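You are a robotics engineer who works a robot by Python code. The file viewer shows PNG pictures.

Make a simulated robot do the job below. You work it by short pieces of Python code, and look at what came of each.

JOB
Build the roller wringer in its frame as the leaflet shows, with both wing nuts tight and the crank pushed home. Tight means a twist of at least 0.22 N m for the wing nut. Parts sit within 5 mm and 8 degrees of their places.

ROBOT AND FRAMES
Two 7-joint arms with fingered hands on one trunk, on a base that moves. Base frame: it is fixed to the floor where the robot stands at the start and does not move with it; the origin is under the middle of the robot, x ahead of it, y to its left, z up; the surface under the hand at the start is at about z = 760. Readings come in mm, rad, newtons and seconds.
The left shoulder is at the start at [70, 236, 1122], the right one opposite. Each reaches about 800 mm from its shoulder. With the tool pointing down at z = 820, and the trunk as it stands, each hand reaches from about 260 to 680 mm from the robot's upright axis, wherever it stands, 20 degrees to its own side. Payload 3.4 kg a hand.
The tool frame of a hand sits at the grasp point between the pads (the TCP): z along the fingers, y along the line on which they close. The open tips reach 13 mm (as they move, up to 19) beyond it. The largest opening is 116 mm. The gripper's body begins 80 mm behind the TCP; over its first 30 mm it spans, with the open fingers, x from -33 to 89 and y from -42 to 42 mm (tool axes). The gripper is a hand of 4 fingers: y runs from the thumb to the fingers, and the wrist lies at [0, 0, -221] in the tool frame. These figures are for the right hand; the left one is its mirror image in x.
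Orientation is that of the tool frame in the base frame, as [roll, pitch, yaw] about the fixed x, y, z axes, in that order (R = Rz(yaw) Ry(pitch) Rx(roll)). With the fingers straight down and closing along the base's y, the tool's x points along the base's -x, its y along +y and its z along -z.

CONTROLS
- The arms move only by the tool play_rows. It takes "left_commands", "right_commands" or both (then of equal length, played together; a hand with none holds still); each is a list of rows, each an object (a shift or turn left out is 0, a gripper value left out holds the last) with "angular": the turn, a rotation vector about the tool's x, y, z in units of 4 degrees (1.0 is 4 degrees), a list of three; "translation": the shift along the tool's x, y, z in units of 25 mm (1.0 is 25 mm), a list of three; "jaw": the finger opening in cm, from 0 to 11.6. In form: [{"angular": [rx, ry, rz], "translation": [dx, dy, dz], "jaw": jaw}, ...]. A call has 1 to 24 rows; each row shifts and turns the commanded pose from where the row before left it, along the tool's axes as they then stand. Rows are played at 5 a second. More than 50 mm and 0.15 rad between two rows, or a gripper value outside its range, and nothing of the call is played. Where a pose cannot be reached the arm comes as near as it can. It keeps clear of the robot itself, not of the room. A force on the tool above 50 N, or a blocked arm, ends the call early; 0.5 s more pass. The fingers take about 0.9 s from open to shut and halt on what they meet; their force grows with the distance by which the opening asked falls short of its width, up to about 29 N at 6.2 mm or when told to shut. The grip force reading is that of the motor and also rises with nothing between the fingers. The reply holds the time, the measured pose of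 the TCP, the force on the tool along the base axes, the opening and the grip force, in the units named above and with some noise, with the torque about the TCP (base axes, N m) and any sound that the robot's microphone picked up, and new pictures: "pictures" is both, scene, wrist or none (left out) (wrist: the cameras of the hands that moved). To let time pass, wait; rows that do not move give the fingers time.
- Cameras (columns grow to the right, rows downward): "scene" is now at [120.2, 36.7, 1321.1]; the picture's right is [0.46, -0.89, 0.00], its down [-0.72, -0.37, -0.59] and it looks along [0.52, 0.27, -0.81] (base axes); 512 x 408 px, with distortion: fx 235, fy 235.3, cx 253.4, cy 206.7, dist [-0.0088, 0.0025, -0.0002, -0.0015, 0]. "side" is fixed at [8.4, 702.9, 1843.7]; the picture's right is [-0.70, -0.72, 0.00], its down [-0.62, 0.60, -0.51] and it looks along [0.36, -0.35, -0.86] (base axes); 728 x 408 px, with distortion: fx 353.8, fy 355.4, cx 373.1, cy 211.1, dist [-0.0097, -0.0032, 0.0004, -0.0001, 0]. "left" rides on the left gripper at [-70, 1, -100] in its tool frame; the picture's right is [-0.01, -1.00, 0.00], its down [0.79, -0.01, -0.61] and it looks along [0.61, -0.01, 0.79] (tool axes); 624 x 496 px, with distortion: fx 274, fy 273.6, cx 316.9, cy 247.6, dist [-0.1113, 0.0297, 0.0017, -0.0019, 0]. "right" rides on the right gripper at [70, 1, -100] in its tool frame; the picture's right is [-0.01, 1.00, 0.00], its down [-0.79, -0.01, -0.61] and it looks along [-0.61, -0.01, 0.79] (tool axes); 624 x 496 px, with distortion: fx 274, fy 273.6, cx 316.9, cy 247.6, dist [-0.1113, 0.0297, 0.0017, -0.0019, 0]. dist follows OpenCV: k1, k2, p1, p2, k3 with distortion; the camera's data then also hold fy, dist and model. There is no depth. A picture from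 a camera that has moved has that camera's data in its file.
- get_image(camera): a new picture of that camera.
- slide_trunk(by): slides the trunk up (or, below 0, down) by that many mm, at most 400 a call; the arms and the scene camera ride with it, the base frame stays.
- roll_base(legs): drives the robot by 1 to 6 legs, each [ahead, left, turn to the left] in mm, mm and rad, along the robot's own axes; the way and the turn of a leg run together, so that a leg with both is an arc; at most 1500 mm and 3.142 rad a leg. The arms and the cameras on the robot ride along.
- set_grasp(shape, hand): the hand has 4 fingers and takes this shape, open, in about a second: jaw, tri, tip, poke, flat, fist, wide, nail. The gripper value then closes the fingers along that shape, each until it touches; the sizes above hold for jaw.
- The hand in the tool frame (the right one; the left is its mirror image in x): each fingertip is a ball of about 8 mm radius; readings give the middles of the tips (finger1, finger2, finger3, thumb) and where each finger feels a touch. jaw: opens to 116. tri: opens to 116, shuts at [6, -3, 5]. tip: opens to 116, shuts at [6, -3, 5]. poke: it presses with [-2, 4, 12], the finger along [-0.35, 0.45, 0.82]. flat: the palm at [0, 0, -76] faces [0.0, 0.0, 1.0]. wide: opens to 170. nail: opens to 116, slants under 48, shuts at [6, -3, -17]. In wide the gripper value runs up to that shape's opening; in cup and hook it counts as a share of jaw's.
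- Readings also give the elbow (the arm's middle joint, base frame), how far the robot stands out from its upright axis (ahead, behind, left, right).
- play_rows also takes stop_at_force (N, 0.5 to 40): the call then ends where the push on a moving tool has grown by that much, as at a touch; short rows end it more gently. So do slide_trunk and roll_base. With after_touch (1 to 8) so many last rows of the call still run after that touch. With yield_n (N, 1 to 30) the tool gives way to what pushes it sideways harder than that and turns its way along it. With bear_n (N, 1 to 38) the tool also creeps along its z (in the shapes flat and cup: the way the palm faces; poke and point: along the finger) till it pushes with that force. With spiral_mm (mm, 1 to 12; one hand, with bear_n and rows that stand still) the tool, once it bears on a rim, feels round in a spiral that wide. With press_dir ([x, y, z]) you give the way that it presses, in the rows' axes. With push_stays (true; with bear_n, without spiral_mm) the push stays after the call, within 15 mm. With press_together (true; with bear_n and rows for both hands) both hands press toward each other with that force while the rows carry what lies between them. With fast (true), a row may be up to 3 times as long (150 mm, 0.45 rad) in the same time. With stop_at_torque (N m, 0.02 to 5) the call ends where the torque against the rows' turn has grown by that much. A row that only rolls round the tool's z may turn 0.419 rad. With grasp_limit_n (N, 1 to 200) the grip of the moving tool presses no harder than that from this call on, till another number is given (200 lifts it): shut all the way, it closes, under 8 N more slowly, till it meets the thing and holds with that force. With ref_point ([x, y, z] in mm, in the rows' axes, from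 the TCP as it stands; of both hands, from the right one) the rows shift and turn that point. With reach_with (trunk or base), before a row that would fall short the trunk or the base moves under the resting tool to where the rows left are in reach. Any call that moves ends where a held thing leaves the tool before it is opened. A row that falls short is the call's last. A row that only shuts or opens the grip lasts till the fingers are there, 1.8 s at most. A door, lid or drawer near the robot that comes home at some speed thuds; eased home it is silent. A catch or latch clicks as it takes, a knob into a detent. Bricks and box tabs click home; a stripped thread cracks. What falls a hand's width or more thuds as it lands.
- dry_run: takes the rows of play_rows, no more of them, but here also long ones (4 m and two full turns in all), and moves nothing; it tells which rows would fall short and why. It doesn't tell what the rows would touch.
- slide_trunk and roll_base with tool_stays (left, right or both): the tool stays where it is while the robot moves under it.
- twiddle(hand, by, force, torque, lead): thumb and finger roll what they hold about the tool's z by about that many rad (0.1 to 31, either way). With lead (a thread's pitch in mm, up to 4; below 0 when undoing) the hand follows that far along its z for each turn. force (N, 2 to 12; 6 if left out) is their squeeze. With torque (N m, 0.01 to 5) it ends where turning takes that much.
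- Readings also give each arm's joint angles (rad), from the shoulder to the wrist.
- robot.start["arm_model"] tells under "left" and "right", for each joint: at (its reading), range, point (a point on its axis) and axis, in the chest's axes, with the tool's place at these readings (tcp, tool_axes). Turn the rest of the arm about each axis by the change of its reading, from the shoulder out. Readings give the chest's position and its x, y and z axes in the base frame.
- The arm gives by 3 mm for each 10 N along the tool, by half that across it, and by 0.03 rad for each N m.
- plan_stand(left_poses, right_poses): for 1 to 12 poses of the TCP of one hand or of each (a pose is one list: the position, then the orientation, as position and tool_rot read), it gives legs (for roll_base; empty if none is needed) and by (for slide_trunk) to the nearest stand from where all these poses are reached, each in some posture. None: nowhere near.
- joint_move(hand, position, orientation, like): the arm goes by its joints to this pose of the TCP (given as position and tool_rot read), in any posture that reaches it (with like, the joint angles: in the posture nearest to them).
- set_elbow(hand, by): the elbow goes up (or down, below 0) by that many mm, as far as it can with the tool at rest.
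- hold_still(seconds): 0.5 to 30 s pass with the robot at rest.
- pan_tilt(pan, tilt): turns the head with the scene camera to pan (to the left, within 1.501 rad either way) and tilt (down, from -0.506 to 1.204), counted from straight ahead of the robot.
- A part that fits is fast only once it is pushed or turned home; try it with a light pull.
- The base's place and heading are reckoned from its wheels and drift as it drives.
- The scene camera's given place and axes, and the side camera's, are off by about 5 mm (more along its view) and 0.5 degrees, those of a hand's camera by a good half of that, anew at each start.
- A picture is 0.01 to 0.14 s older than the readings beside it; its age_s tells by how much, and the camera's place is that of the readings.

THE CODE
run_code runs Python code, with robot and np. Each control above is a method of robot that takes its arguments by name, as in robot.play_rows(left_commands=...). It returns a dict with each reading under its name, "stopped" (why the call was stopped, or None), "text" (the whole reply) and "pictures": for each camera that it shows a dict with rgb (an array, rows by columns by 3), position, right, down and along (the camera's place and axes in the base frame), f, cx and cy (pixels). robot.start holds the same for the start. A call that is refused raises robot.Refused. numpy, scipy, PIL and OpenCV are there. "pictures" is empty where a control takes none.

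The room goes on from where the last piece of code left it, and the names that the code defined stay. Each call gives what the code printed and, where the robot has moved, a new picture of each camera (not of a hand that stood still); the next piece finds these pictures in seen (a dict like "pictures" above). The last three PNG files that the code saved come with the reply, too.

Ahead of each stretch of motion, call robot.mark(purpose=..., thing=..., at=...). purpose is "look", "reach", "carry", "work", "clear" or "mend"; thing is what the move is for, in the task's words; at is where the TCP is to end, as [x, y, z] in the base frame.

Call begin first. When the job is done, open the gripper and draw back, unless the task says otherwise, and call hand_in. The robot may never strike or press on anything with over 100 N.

Request:
begin()

```text
The code runs in /workdir/runs/start0.
time: 0.0
left_position: [403.0, 405.3, 1174.4]
left_tool_rot: [3.141, -0.001, -3.139]
left_force: [0.2, -0.4, 1.1]
left_moment: [-0.04, -0.03, 0.01]
left_opening: 115.9
left_grasp_force: 0.1
left_shape: jaw
left_fingertips: [[-18.9, 66.4, 5.4], [19.2, 66.4, 5.4], [18.6, -66.2, 4.8], [-19.4, -65.9, 4.7]]
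left_joint angles: [-0.115, 2.227, 0.456, 1.503, 2.231, -1.857, 1.798]
left_elbow: [116.8, 443.5, 1293.7]
right_position: [492.9, -12.3, 1219.9]
right_tool_rot: [-3.141, 0.001, 3.14]
right_force: [0.3, 0.0, -0.2]
right_moment: [0.01, 0.03, 0.0]
right_opening: 116.1
right_grasp_force: 0.1
right_shape: jaw
right_fingertips: [[19.2, 66.7, 5.1], [-19.5, 65.9, 5.0], [-19.2, -65.5, 4.9], [18.7, -66.1, 5.6]]
right_joint angles: [2.318, -0.15, -1.913, 0.499, -0.813, 2.007, 2.264]
right_elbow: [269.0, -166.8, 1297.3]
trunk travel left (down, up): [-628.0, 312.0]
robot x, y, heading: [0.5, -4.7, 0.001]
stands out: [544.0, 263.0, 519.0, 294.0]
chest position: [3.9, 2.5, 1121.6]
chest axes: [[1.0, 0.0, -0.0024], [0.0, 1.0, -0.0016], [0.0024, 0.0016, 1.0]]
head pan, tilt: [0.476, 0.939]
at 0 s; pictures: scene, right, left, side
```

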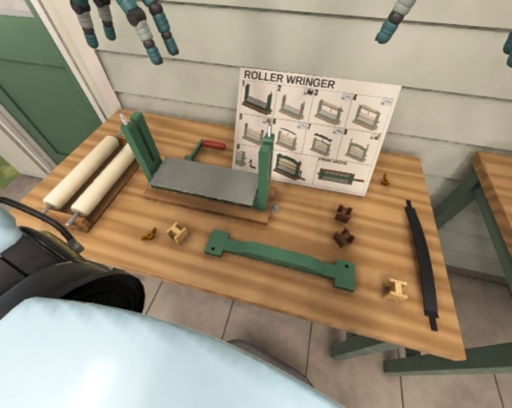

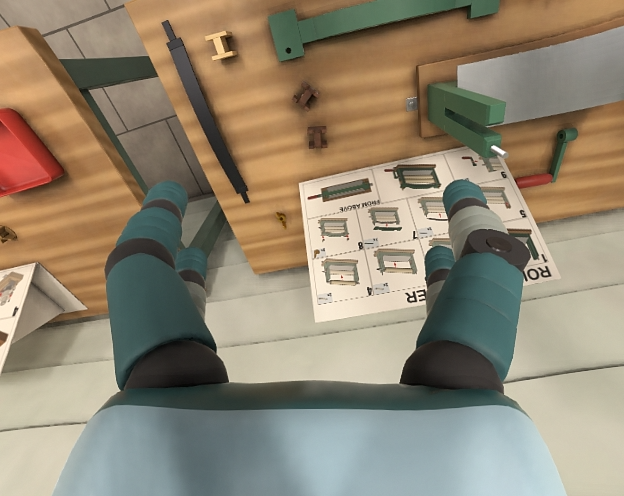

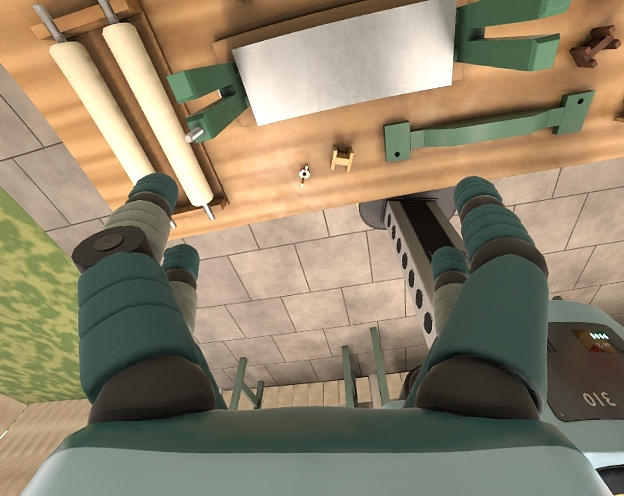

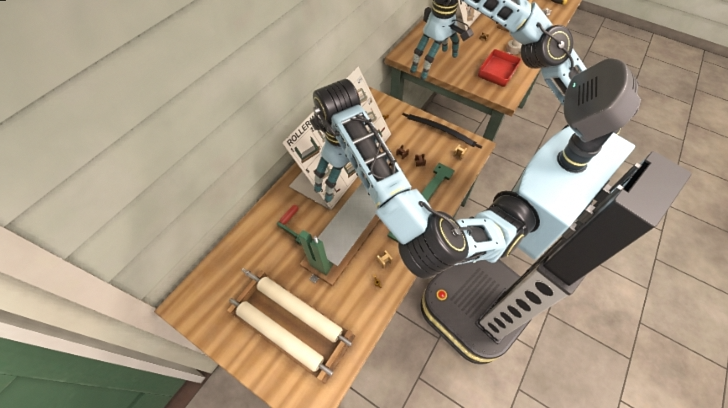

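```python
import numpy as np, cv2, os
from PIL import Image
print(os.getcwd(), os.listdir('.'))
S=robot.start
print(S.keys())
for k,v in S['pictures'].items():
    print(k,{a:(b if a!='rgb' else b.shape) for a,b in v.items()})
print(S['arm_model'])
def crop(img,box,s,name):
    x0,y0,x1,y1=box
    im=Image.fromarray(img[y0:y1,x0:x1]).resize((int((x1-x0)*s),int((y1-y0)*s)),Image.LANCZOS)
    im.save(name)
P=S['pictures']
crop(P['scene']['rgb'],(225,60,410,205),7,'a.png')
crop(P['right']['rgb'][::-1,::-1],(50,160,340,360),5,'b.png')
```

```text
/workdir/runs/start0 ['now.json', '.link', '.new', '.mark', '.shown', 'printed.txt', 'pics']
dict_keys(['stopped', 'text', 'time', 'left_position', 'left_tool_rot', 'left_force', 'left_moment', 'left_opening', 'left_grasp_force', 'left_shape', 'left_fingertips', 'left_joint angles', 'left_elbow', 'right_position', 'right_tool_rot', 'right_force', 'right_moment', 'right_opening', 'right_grasp_force', 'right_shape', 'right_fingertips', 'right_joint angles', 'right_elbow', 'trunk travel left (down, up)', 'robot x, y, heading', 'stands out', 'chest position', 'chest axes', 'head pan, tilt', 'pictures', 'arm_model'])
scene {'position': array([ 120.2,   36.7, 1321.1]), 'right': array([ 4.592e-01, -8.883e-01,  3.000e-04]), 'down': array([-0.7186, -0.3717, -0.5878]), 'along': array([ 0.5223,  0.2697, -0.809 ]), 'f': 235.0, 'cx': 253.4, 'cy': 206.7, 'fy': 235.3, 'dist': array([-0.0088,  0.0025, -0.0002, -0.0015,  0.    ]), 'model': 'radial', 'age_s': 0.04, 'rgb': (408, 512, 3)}
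right {'position': array([ 423.8,  -12.7, 1321.6]), 'right': array([0.0068, 1.    , 0.0015]), 'down': array([ 0.7944, -0.0064,  0.6074]), 'along': array([ 0.6075, -0.0029, -0.7944]), 'f': 274.0, 'cx': 316.9, 'cy': 247.6, 'fy': 273.6, 'dist': array([-0.1113,  0.0297,  0.0017, -0.0019,  0.    ]), 'model': 'radial', 'age_s': 0.045, 'rgb': (496, 624, 3)}
left {'position': array([ 473.6,  405.9, 1272.4]), 'right': array([ 0.0111, -0.9999,  0.0012]), 'down': array([-0.7948, -0.0081,  0.6067]), 'along': array([-0.6067, -0.0077, -0.7949]), 'f': 274.0, 'cx': 316.9, 'cy': 247.6, 'fy': 273.6, 'dist': array([-0.1113,  0.0297,  0.0017, -0.0019,  0.    ]), 'model': 'radial', 'age_s': 0.035, 'rgb': (496, 624, 3)}
side {'position': array([   8.4,  702.9, 1843.7]), 'right': array([-0.6989, -0.7152,  0.    ]), 'down': array([-0.6172,  0.6032, -0.5052]), 'along': array([ 0.3613, -0.3531, -0.863 ]), 'f': 353.8, 'cx': 373.1, 'cy': 211.1, 'fy': 355.4, 'dist': array([-0.0097, -0.0032,  0.0004, -0.0001,  0.    ]), 'model': 'radial', 'age_s': 0.083, 'rgb': (408, 728, 3)}
{'left': {'at': [-0.11519, 2.22774, 0.45571, 1.50255, 2.23053, -1.8572, 1.79682], 'range': [[-1.15192, 2.96706], [-0.40143, 2.56563], [-2.56563, 2.56563], [0.03491, 2.51327], [-2.86234, 2.86234], [-2.00713, 2.00713], [-3.00197, 3.00197]], 'point': [[67.3, 167.4, 0.5], [67.3, 234.3, 0.6], [72.9, 299.2, 50.5], [112.8, 443.0, 173.9], [203.6, 445.3, 218.6], [396.4, 401.0, 277.6], [396.6, 401.1, 222.6]], 'axis': [[0.0, -1.0, -0.0016], [0.9937, 0.0002, -0.1125], [-0.0687, -0.791, -0.608], [0.3574, 0.5495, -0.7552], [-0.9339, 0.2146, -0.2858], [-0.223, -0.9748, -0.0032], [-0.004, -0.0023, 1.0]], 'slides': [False, False, False, False, False, False, False], 'tcp': [397.2, 401.5, 56.2], 'tool_axes': [[-1.0, -0.0012, -0.004], [-0.0012, 1.0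, 0.0023], [0.004, 0.0023, -1.0]]}, 'right': {'at': [2.31867, -0.15062, -1.91271, 0.49969, -0.81315, 2.00783, 2.26334], 'range': [[-1.15192, 2.96706], [-0.40143, 2.56563], [-2.56563, 2.56563], [0.03491, 2.51327], [-2.86234, 2.86234], [-2.00713, 2.00713], [-3.00197, 3.00197]], 'point': [[67.3, -170.9, 0.0], [67.3, -237.8, -0.1], [126.6, -225.6, 55.2], [268.7, -170.4, 174.6], [342.9, -135.7, 234.1], [486.3, -16.6, 322.6], [486.6, -16.4, 267.6]], 'axis': [[0.0, -1.0, -0.0016], [0.6818, 0.0011, -0.7315], [0.7232, 0.1489, 0.6744], [-0.6792, 0.3304, 0.6554], [0.6948, 0.5772, 0.429], [-0.6386, 0.7696, -0.0012], [0.0056, 0.0031, -1.0]], 'slides': [False, False, False, False, False, False, False], 'tcp': [487.6, -15.9, 101.2], 'tool_axes': [[-1.0, -0.0001, -0.0056], [-0.0002, 1.0, 0.0031], [0.0056, 0.0031, -1.0]]}}
at 0 s; pictures: a.png, b.png
```

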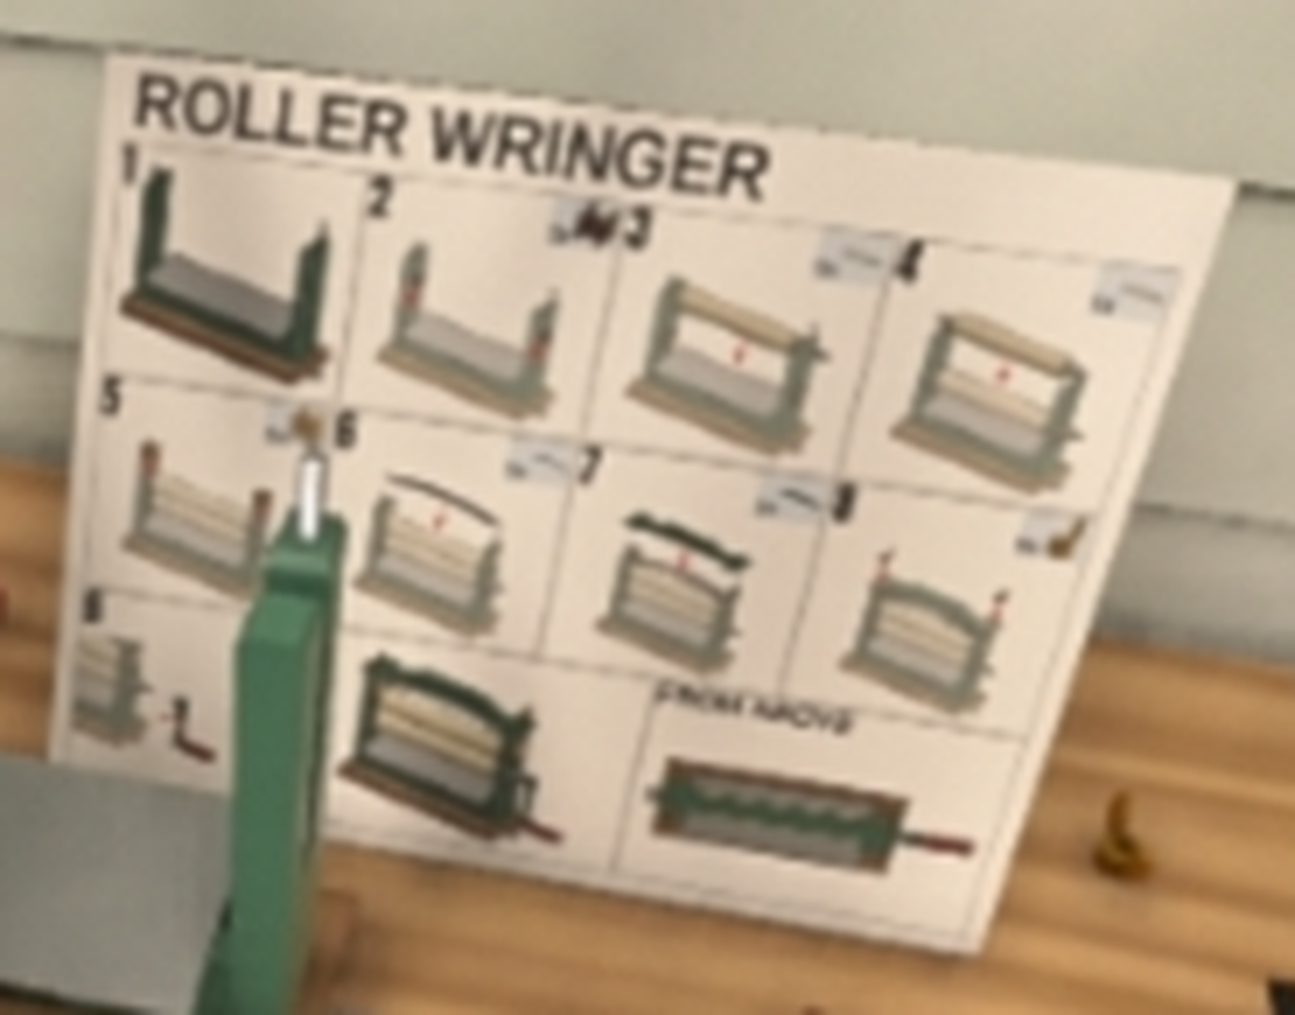

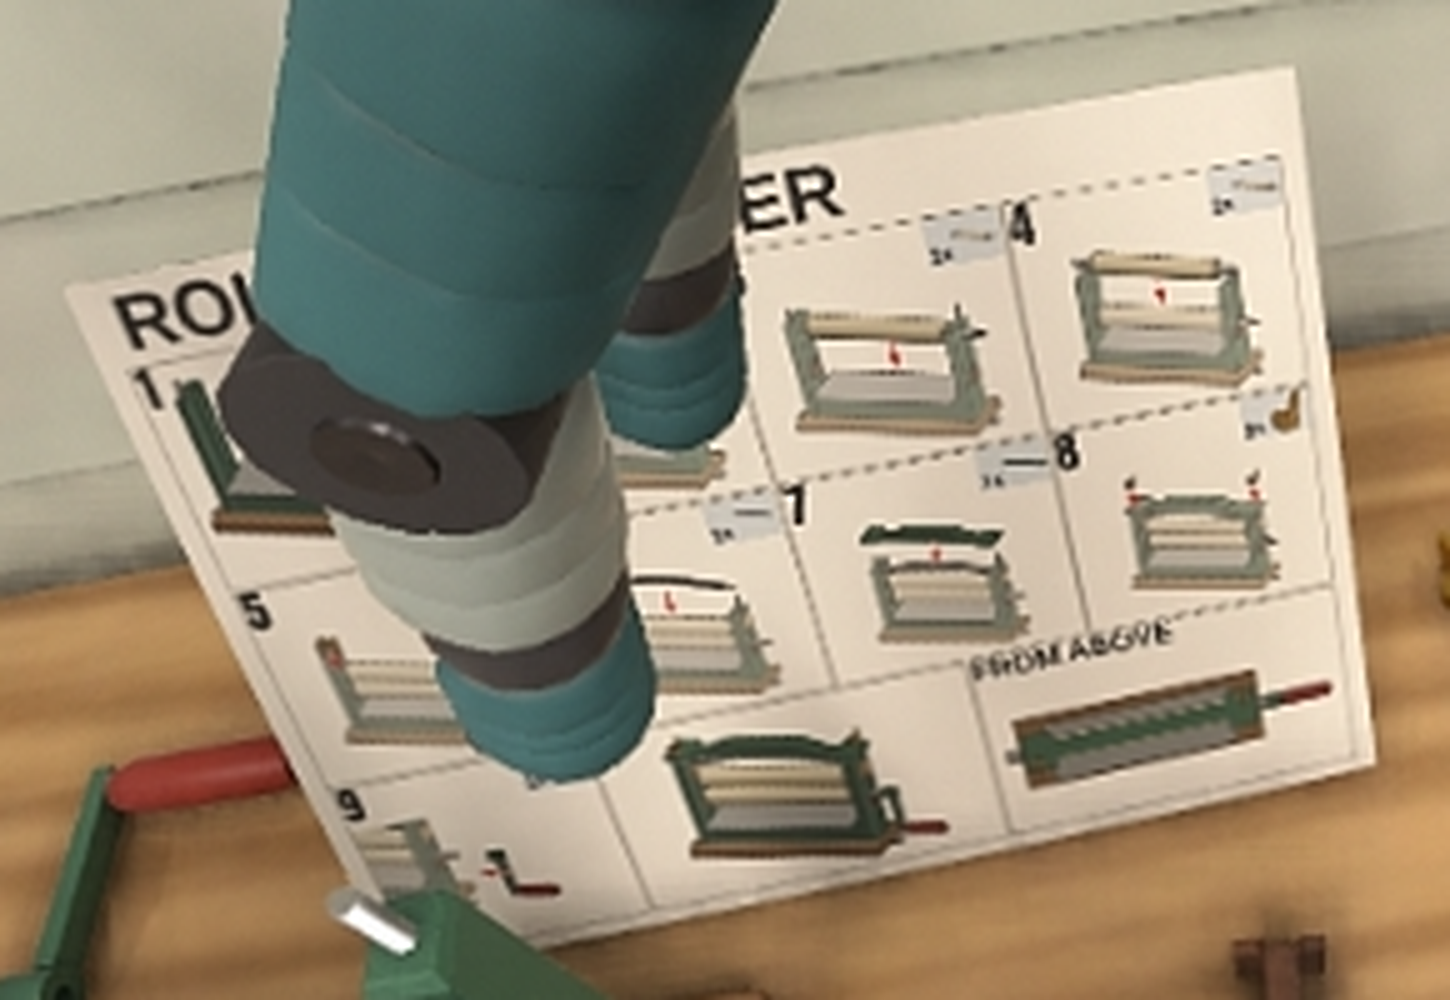

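```python
def grab(cam,n=6):
    ims=[];d=None
    for i in range(n):
        r=robot.get_image(camera=cam)
        d=r['pictures'][cam]
        ims.append(d['rgb'].astype(np.float32))
    d=dict(d); d['rgb']=np.clip(np.mean(ims,0)+0.5,0,255).astype(np.uint8)
    return d
P0={c:grab(c,6) for c in ['scene','left','right','side']}
crop(P0['scene']['rgb'],(0,90,260,290),5.5,'a.png')
crop(P0['scene']['rgb'],(190,150,480,370),5,'b.png')
crop(P0['left']['rgb'],(0,0,330,260),4.5,'c.png')
print(robot.get_image(camera='scene')['text'])
```

```text
taken
at 0 s; pictures: a.png, b.png, c.png
```

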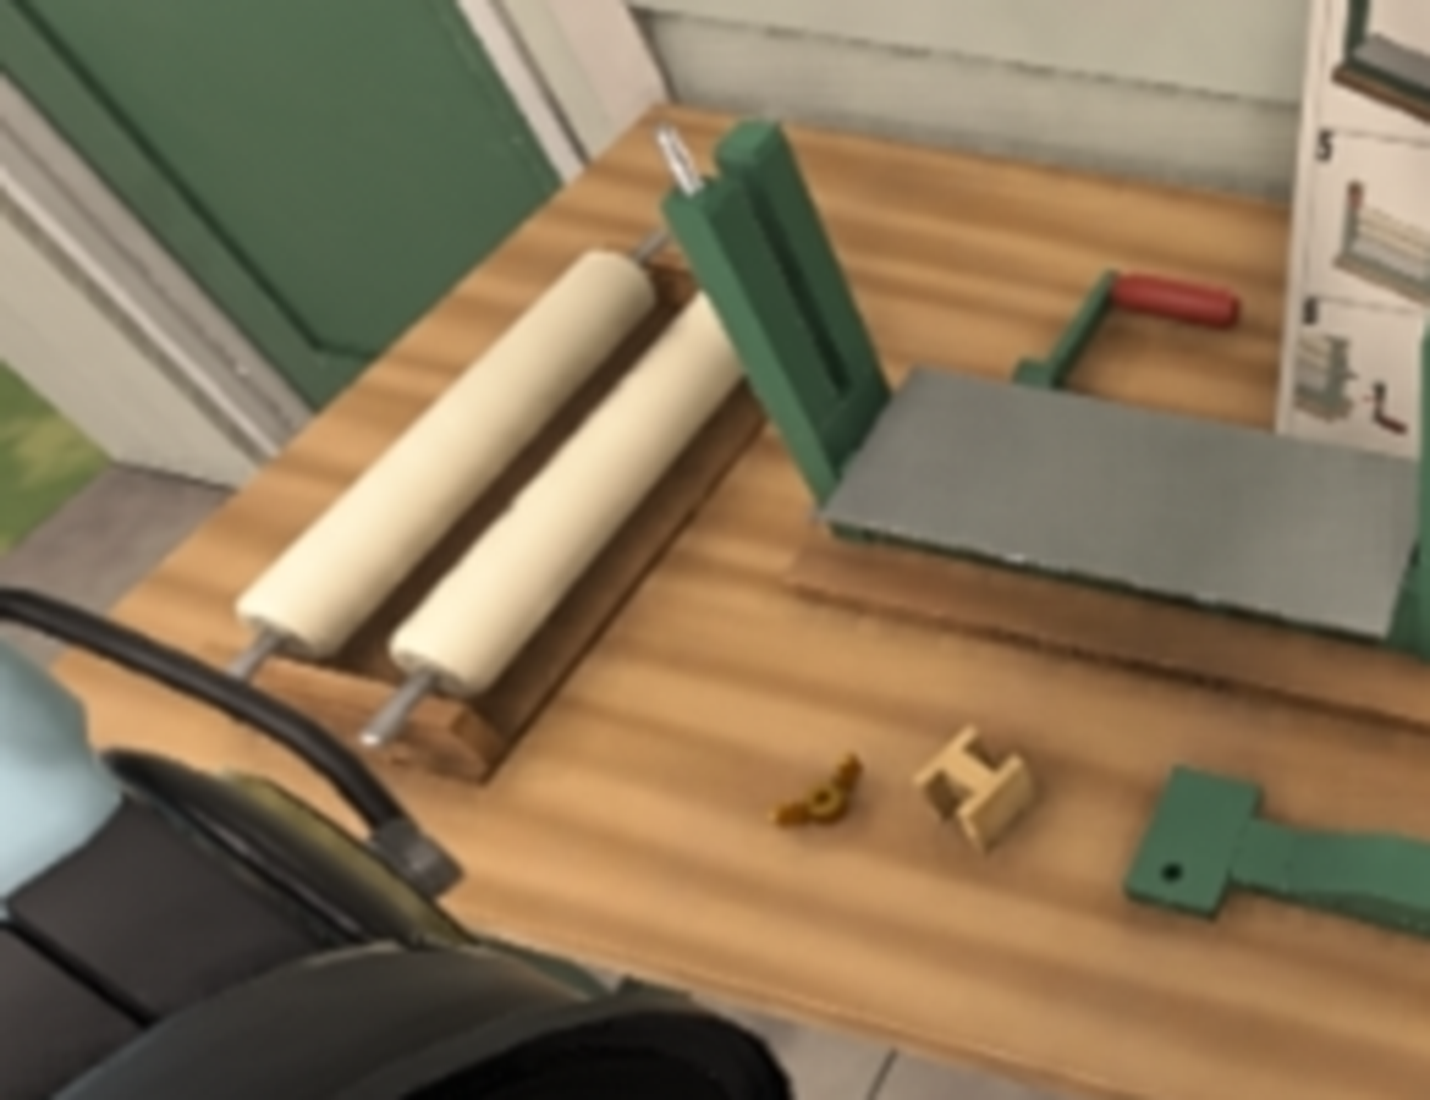

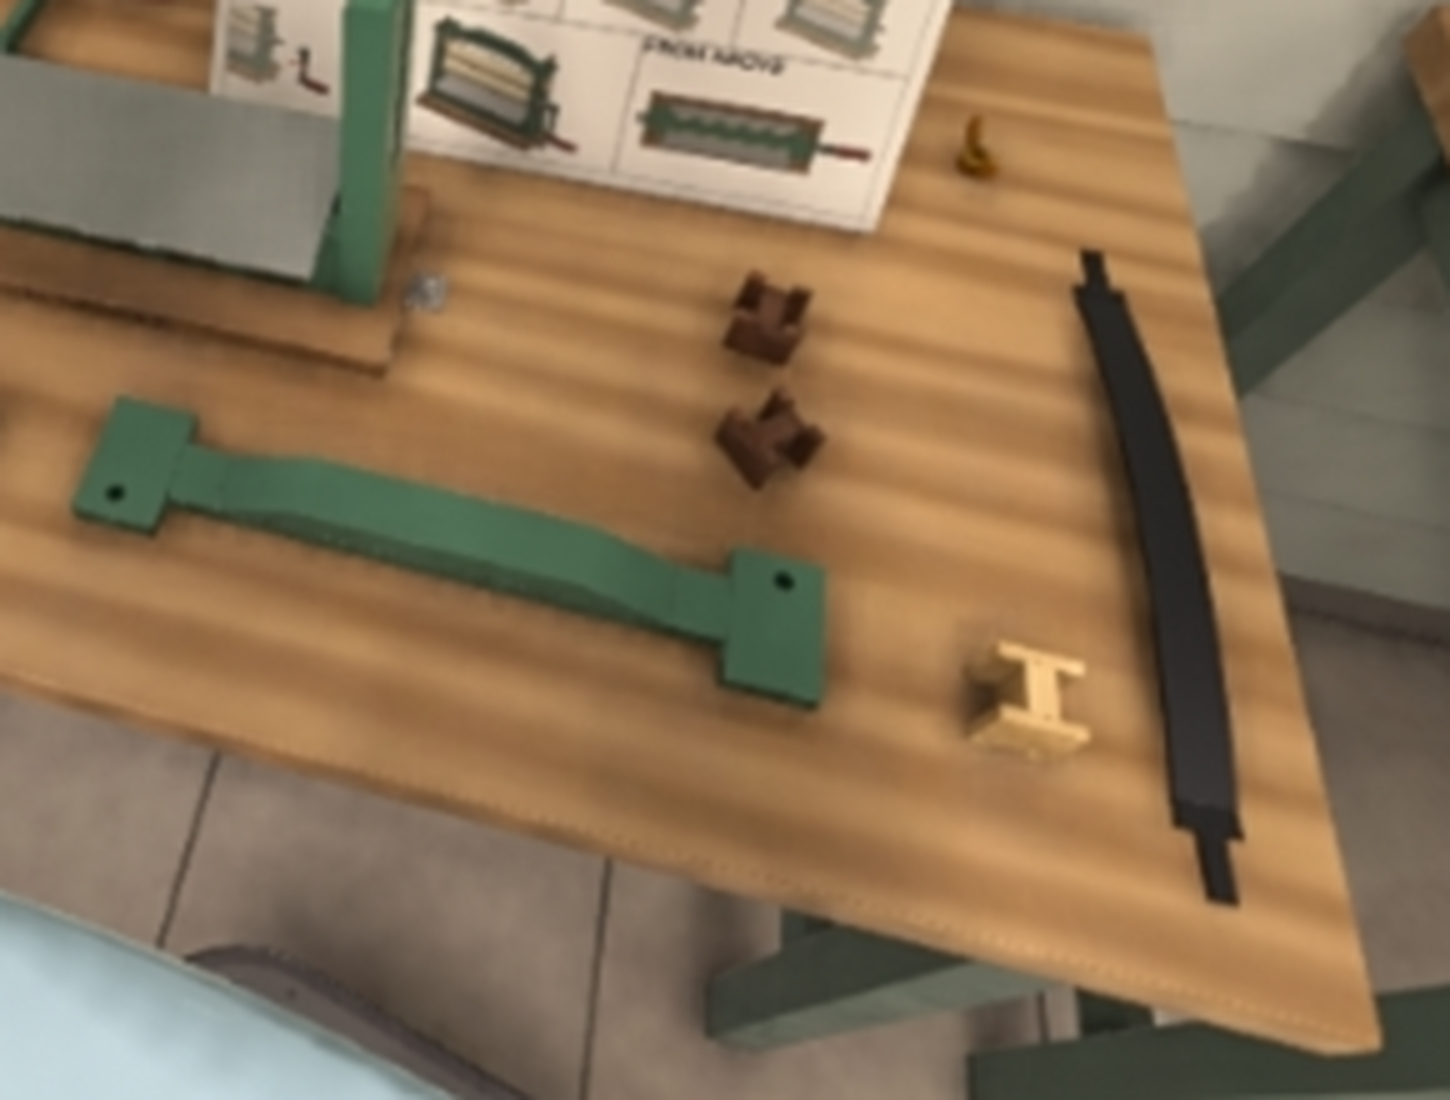

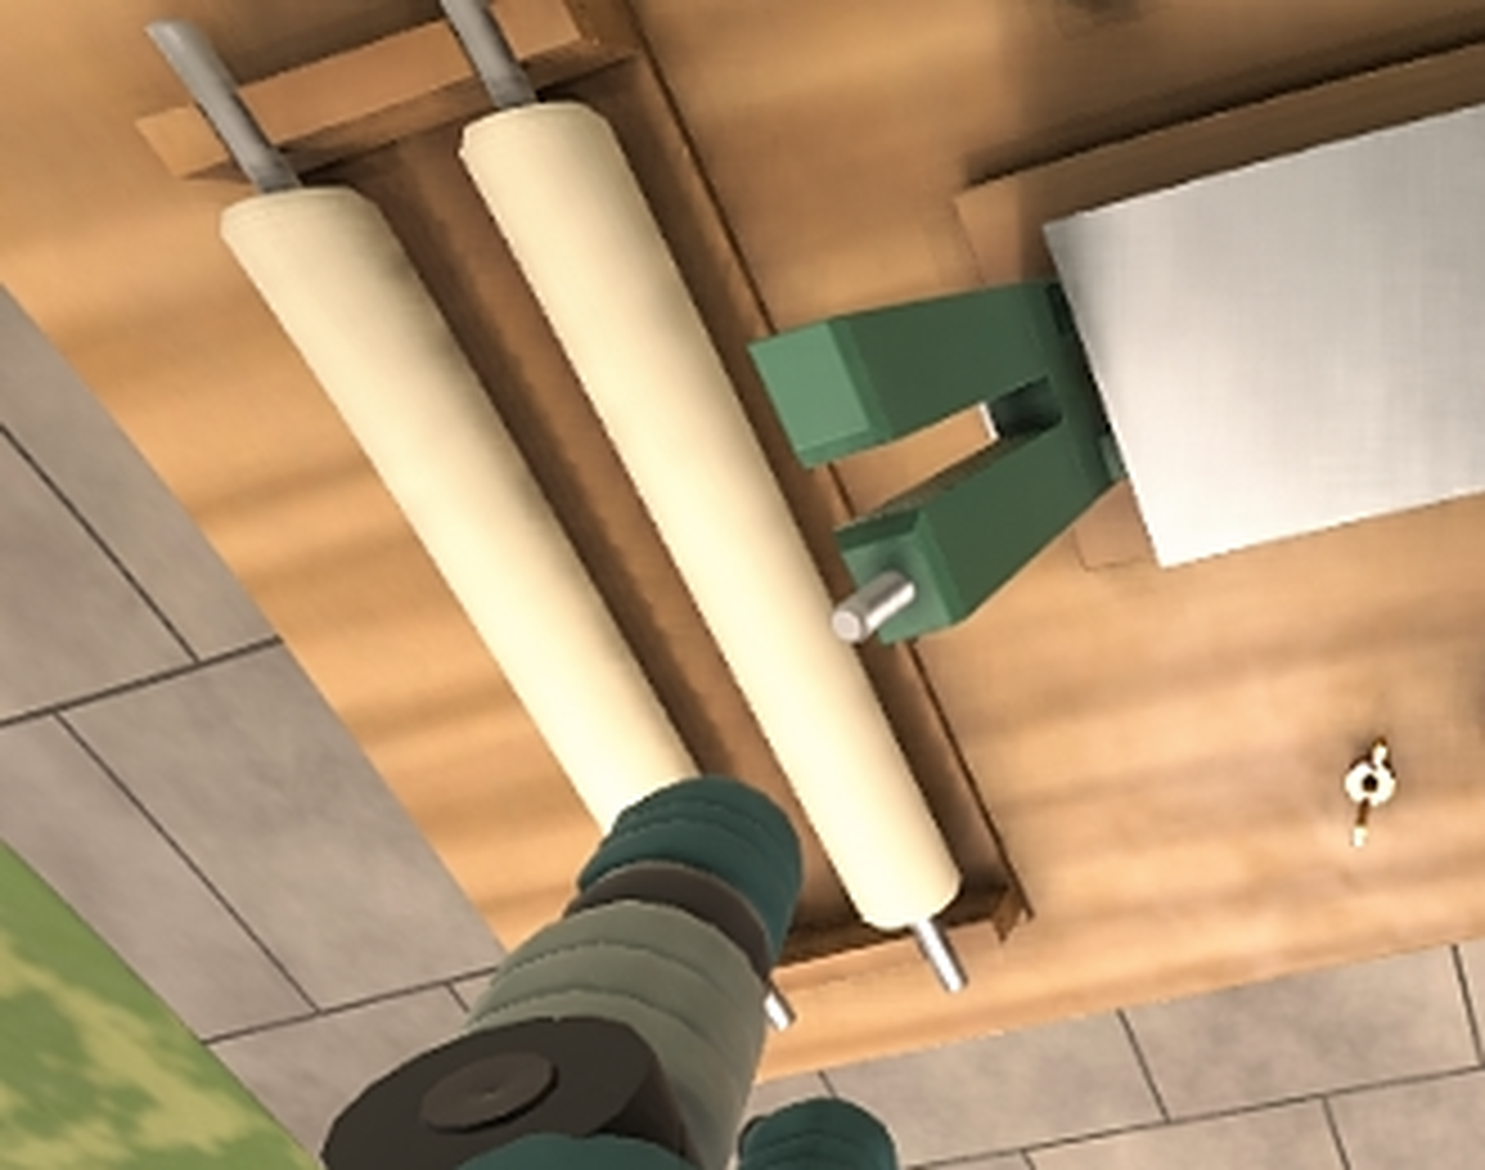

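```python
crop(P0['right']['rgb'],(150,0,400,230),6,'a.png')
crop(P0['right']['rgb'],(390,0,624,200),6,'b.png')
crop(P0['side']['rgb'],(200,170,440,400),6,'c.png')
```

```text
at 0 s; pictures: a.png, b.png, c.png
```

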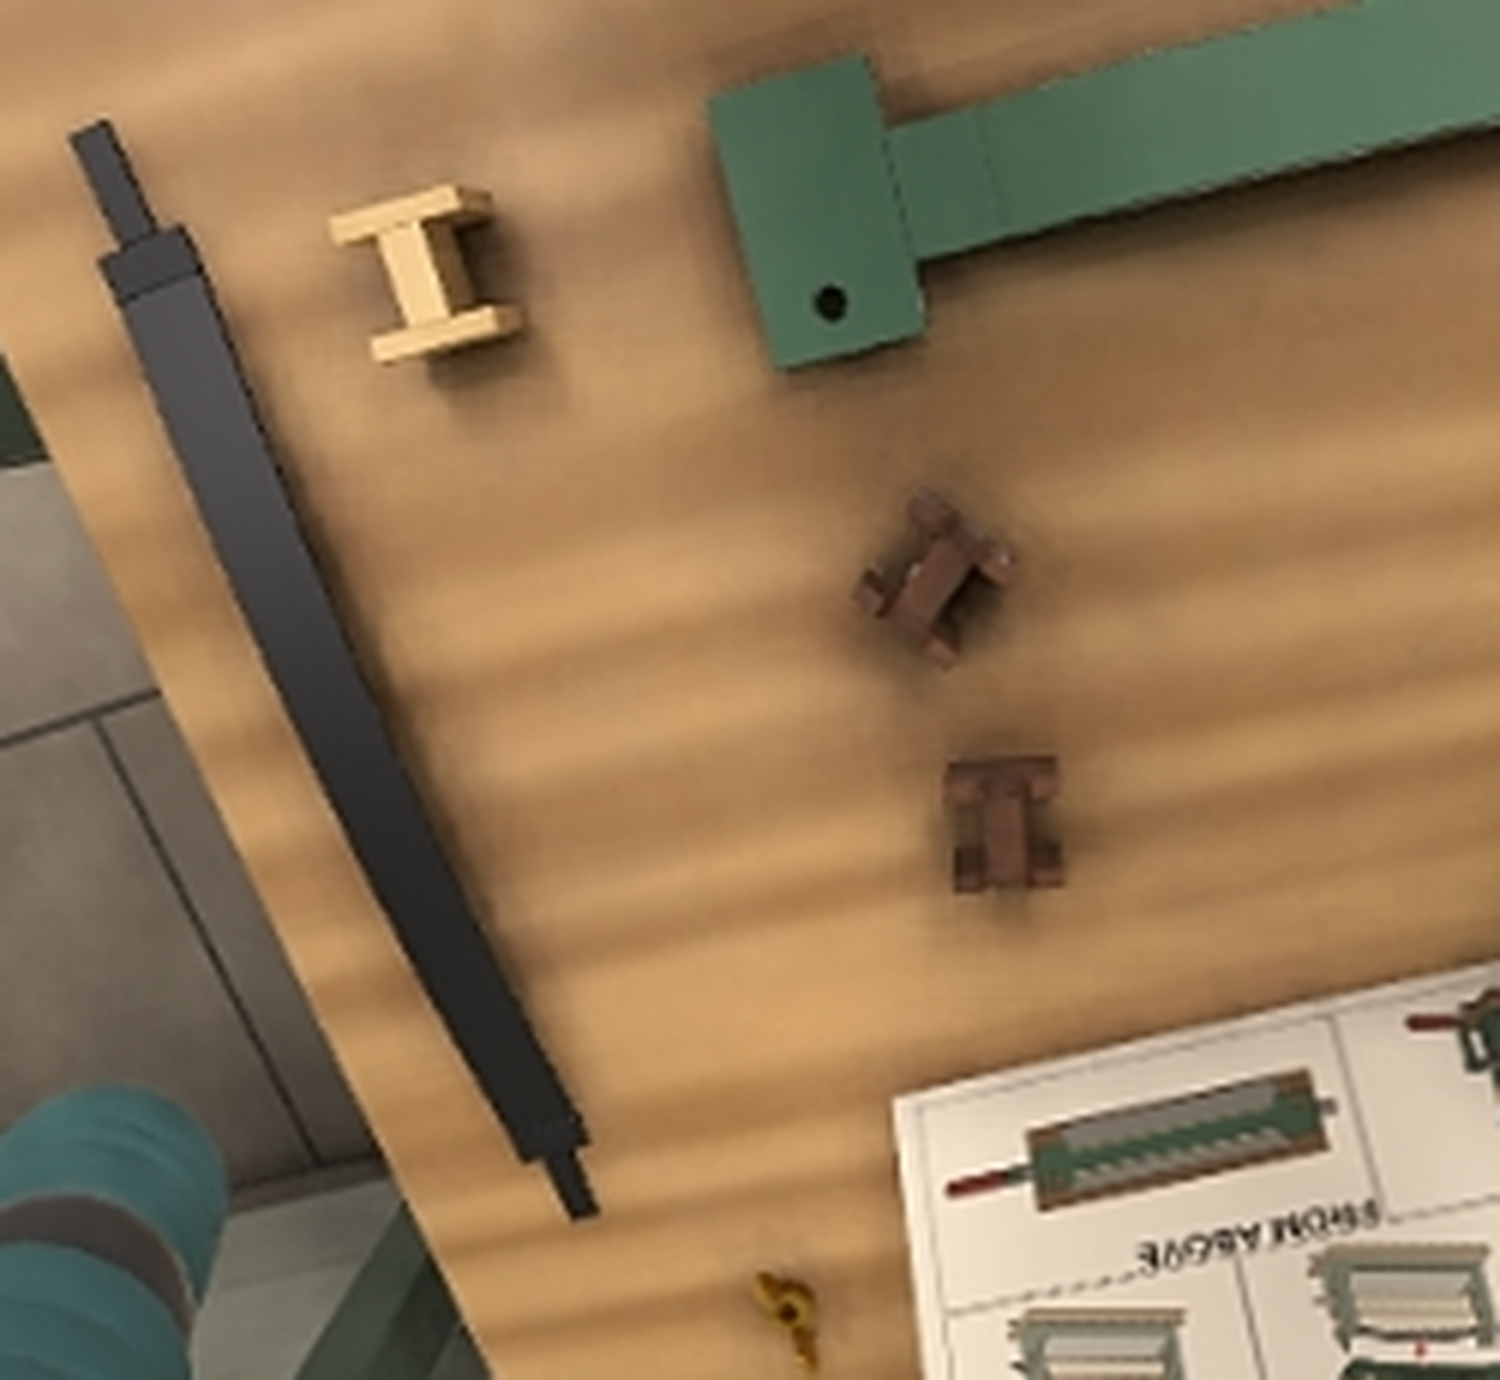

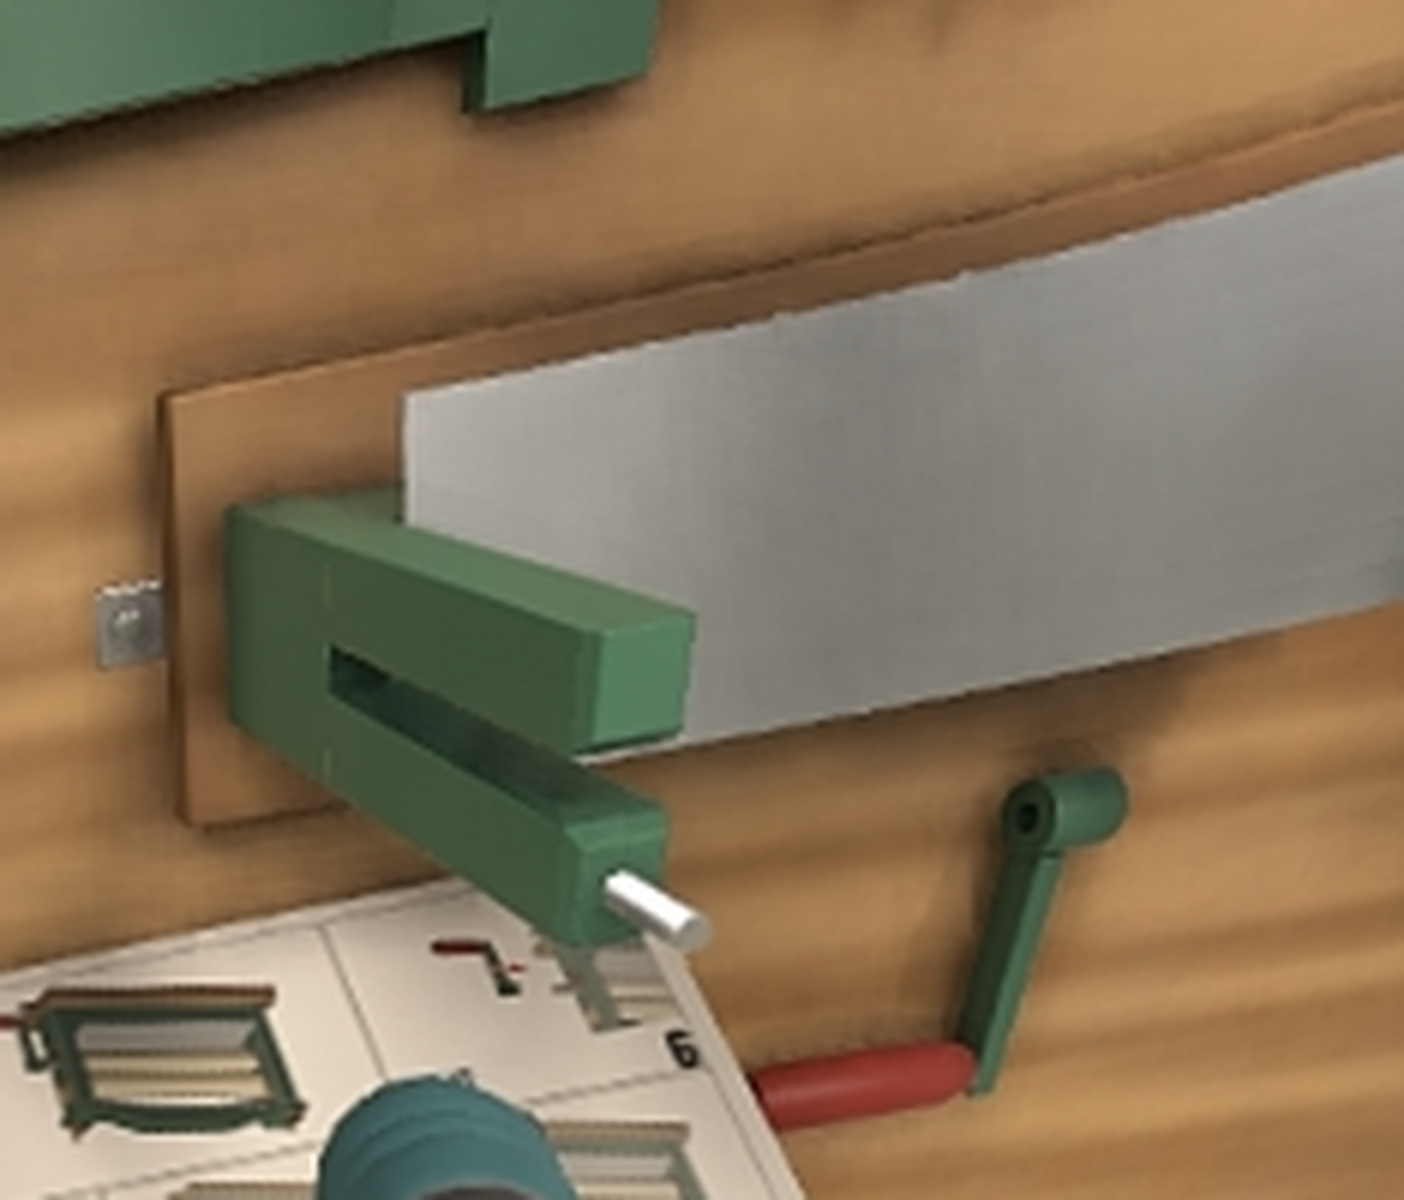

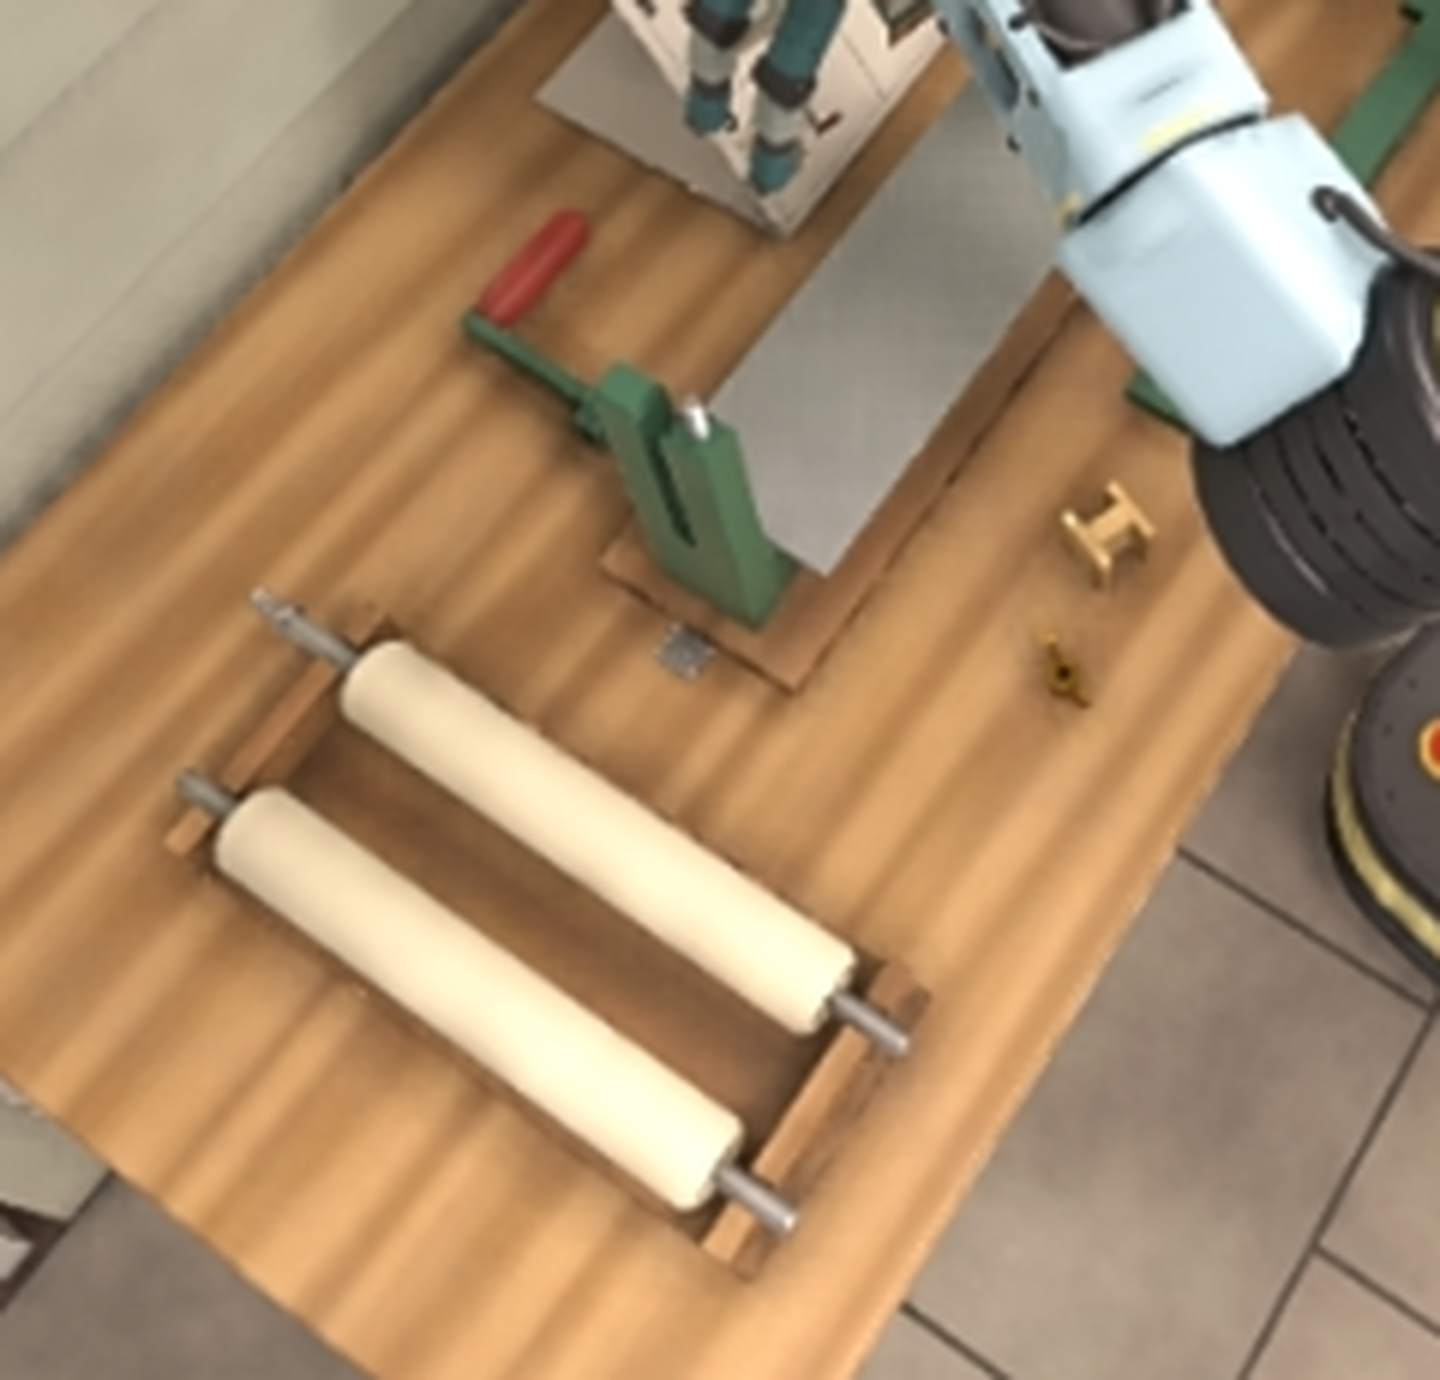

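```python
from scipy.spatial.transform import Rotation as Rot
from scipy.optimize import least_squares
np.set_printoptions(precision=2,suppress=True,linewidth=150)
def KD(c):
    return np.array([[c['f'],0,c['cx']],[0,c.get('fy',c['f']),c['cy']],[0,0,1.]]),np.array(c['dist'],float)
def Rc(c):
    M=np.array([c['right'],c['down'],c['along']],float)
    U,_,Vt=np.linalg.svd(M); return U@Vt
def ray(c,u,v):
    K,D=KD(c)
    p=cv2.undistortPointsIter(np.array([[[u,v]]],float),K,D,None,None,(3,100,1e-9))[0,0]
    d=Rc(c).T@np.array([p[0],p[1],1.]); return np.array(c['position'],float),d/np.linalg.norm(d)
def proj(c,P):
    K,D=KD(c); P=np.asarray(P,float); sh=P.shape[:-1]
    Q=(P.reshape(-1,3)-c['position'])@Rc(c).T
    x=Q[:,0]/Q[:,2]; y=Q[:,1]/Q[:,2]; r2=x*x+y*y
    k1,k2,p1,p2,k3=D
    rad=1+k1*r2+k2*r2**2+k3*r2**3
    xd=x*rad+2*p1*x*y+p2*(r2+2*x*x); yd=y*rad+p1*(r2+2*y*y)+2*p2*x*y
    uv=np.stack([K[0,0]*xd+K[0,2],K[1,1]*yd+K[1,2]],-1)
    uv[Q[:,2]<=1]=-1e4
    return uv.reshape(sh+(2,))
def onz(c,u,v,z):
    o,d=ray(c,u,v); return o+d*(z-o[2])/d[2]
def tri(obs):
    A=np.zeros((3,3));b=np.zeros(3)
    for c,u,v in obs:
        o,d=ray(c,u,v); M=np.eye(3)-np.outer(d,d); A+=M;b+=M@o
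    p=np.linalg.solve(A,b)
    return p,[np.round(proj(c,p)-[u,v],1).tolist() for c,u,v in obs]
def cp(box,s,x,y):  # crop px -> image px
    return (box[0]+(x+0.5)/s-0.5, box[1]+(y+0.5)/s-0.5)
sc,lf,rt,sd=P0['scene'],P0['left'],P0['right'],P0['side']
A=lambda x,y:(sc,)+cp((0,90),5.5,x,y)
B=lambda x,y:(sc,)+cp((190,150),5,x,y)
C=lambda x,y:(lf,)+cp((0,0),4.5,x,y)
D_=lambda x,y:(rt,)+cp((150,0),6,x,y)
E=lambda x,y:(rt,)+cp((390,0),6,x,y)
F=lambda x,y:(sd,)+cp((200,170),6,x,y)
G=lambda x,y:(sc,)+cp((225,60),7,x,y)
pts={'studL top':[A(664,130),C(848,625),F(692,405)],
'studR top':[G(312,460),E(692,930)],
'nutL':[A(826,797),C(1370,783),F(1064,673)],
'nutR':[B(980,160),D_(789,1311)],
'barholeR':[B(784,581),D_(830,302)],
'barholeL':[B(115,493),(lf,397,154)],
'plateNL':[A(824,517),C(1162,567),F(828,575)],
'plateFL':[A(915,367),C(1044,228)],
'plateNR':[B(308,277),E(406,395),(lf,452,86)],
'springN':[B(1222,903),D_(88,128)],
'springF':[B(1091,252),D_(585,1218)],
'roll1 near end':[A(372,740),C(955,985),F(903,1047)],
'handle end':[A(1238,310),F(580,215)],
'screwR':[B(428,290),E(128,622)],
}
for k,o in pts.items(): print(k,*tri(o))
def ortho(c,x0,x1,y0,y1,z,s=2,name=None,grid=50):
    # picture: up = +x, left = +y
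    xs=np.arange(x1,x0,-1/s); ys=np.arange(y1,y0,-1/s)
    X,Y=np.meshgrid(xs,ys,indexing='ij')
    uv=proj(c,np.stack([X,Y,np.full_like(X,z)],-1)).astype(np.float32)
    im=cv2.remap(c['rgb'],uv[...,0],uv[...,1],cv2.INTER_CUBIC)
    if grid:
        ov=im.copy()
        for gx in np.arange(np.ceil(x0/grid)*grid,x1,grid):
            r=int(round((x1-gx)*s)); cv2.line(ov,(0,r),(im.shape[1],r),(0,0,255),1); cv2.putText(im,str(int(gx)),(2,r-2),0,0.45,(0,0,255),1);cv2.putText(ov,str(int(gx)),(2,r-2),0,0.45,(0,0,255),1)
        for gy in np.arange(np.ceil(y0/grid)*grid,y1,grid):
            r=int(round((y1-gy)*s)); cv2.line(ov,(r,0),(r,im.shape[0]),(0,0,255),1); cv2.putText(im,str(int(gy)),(r+2,12),0,0.45,(0,0,255),1);cv2.putText(ov,str(int(gy)),(r+2,12),0,0.45,(0,0,255),1)
        im=cv2.addWeighted(im,0.65,ov,0.35,0)
    if name: Image.fromarray(im).save(name)
    return im
ortho(sc,150,850,-300,800,760,1.3,'a.png');ortho(sd,150,850,-300,800,760,1.3,'b.png');ortho(rt,150,850,-300,800,760,1.3,'c.png');
```

```text
studL top [ 406.71  524.84 1016.19] [[-1.3, 0.9], [-0.9, -2.0], [0.2, -1.0]]
studR top [ 519.58  205.54 1019.83] [[-0.1, -0.1], [-0.2, -0.1]]
nutL [268.03 429.92 762.06] [[-0.5, 0.4], [-1.0, -0.8], [0.5, -0.6]]
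nutR [ 758.59 -102.54  767.19] [[-1.3, -0.5], [-1.7, -0.2]]
barholeR [421.72 -62.72 770.6 ] [[-0.9, -0.5], [-1.4, -0.3]]
barholeL [311.42 253.49 768.66] [[0.0, -0.0], [-0.0, 0.0]]
plateNL [373.86 496.72 827.19] [[-0.7, 0.5], [-0.6, -1.0], [0.2, -0.6]]
plateFL [476.05 517.94 838.77] [[-0.6, 0.0], [0.8, -1.0]]
plateNR [437.88 207.69 833.11] [[-0.2, -0.2], [-0.4, -0.5], [0.1, -0.3]]
springN [ 371.5  -270.74  756.16] [[-1.8, -0.8], [-2.1, -0.4]]
springF [ 721.13 -178.36  758.74] [[-1.0, -0.3], [-1.3, -0.1]]
roll1 near end [183.51 620.5  794.52] [[-0.3, 0.4], [-1.2, -0.5], [0.5, -0.5]]
handle end [672.16 439.8  762.09] [[-0.3, 0.4], [-0.2, -0.5]]
screwR [507.73 165.39 762.22] [[-0.2, -0.1], [-0.3, -0.1]]
at 0 s; pictures: a.png, b.png, c.png
```

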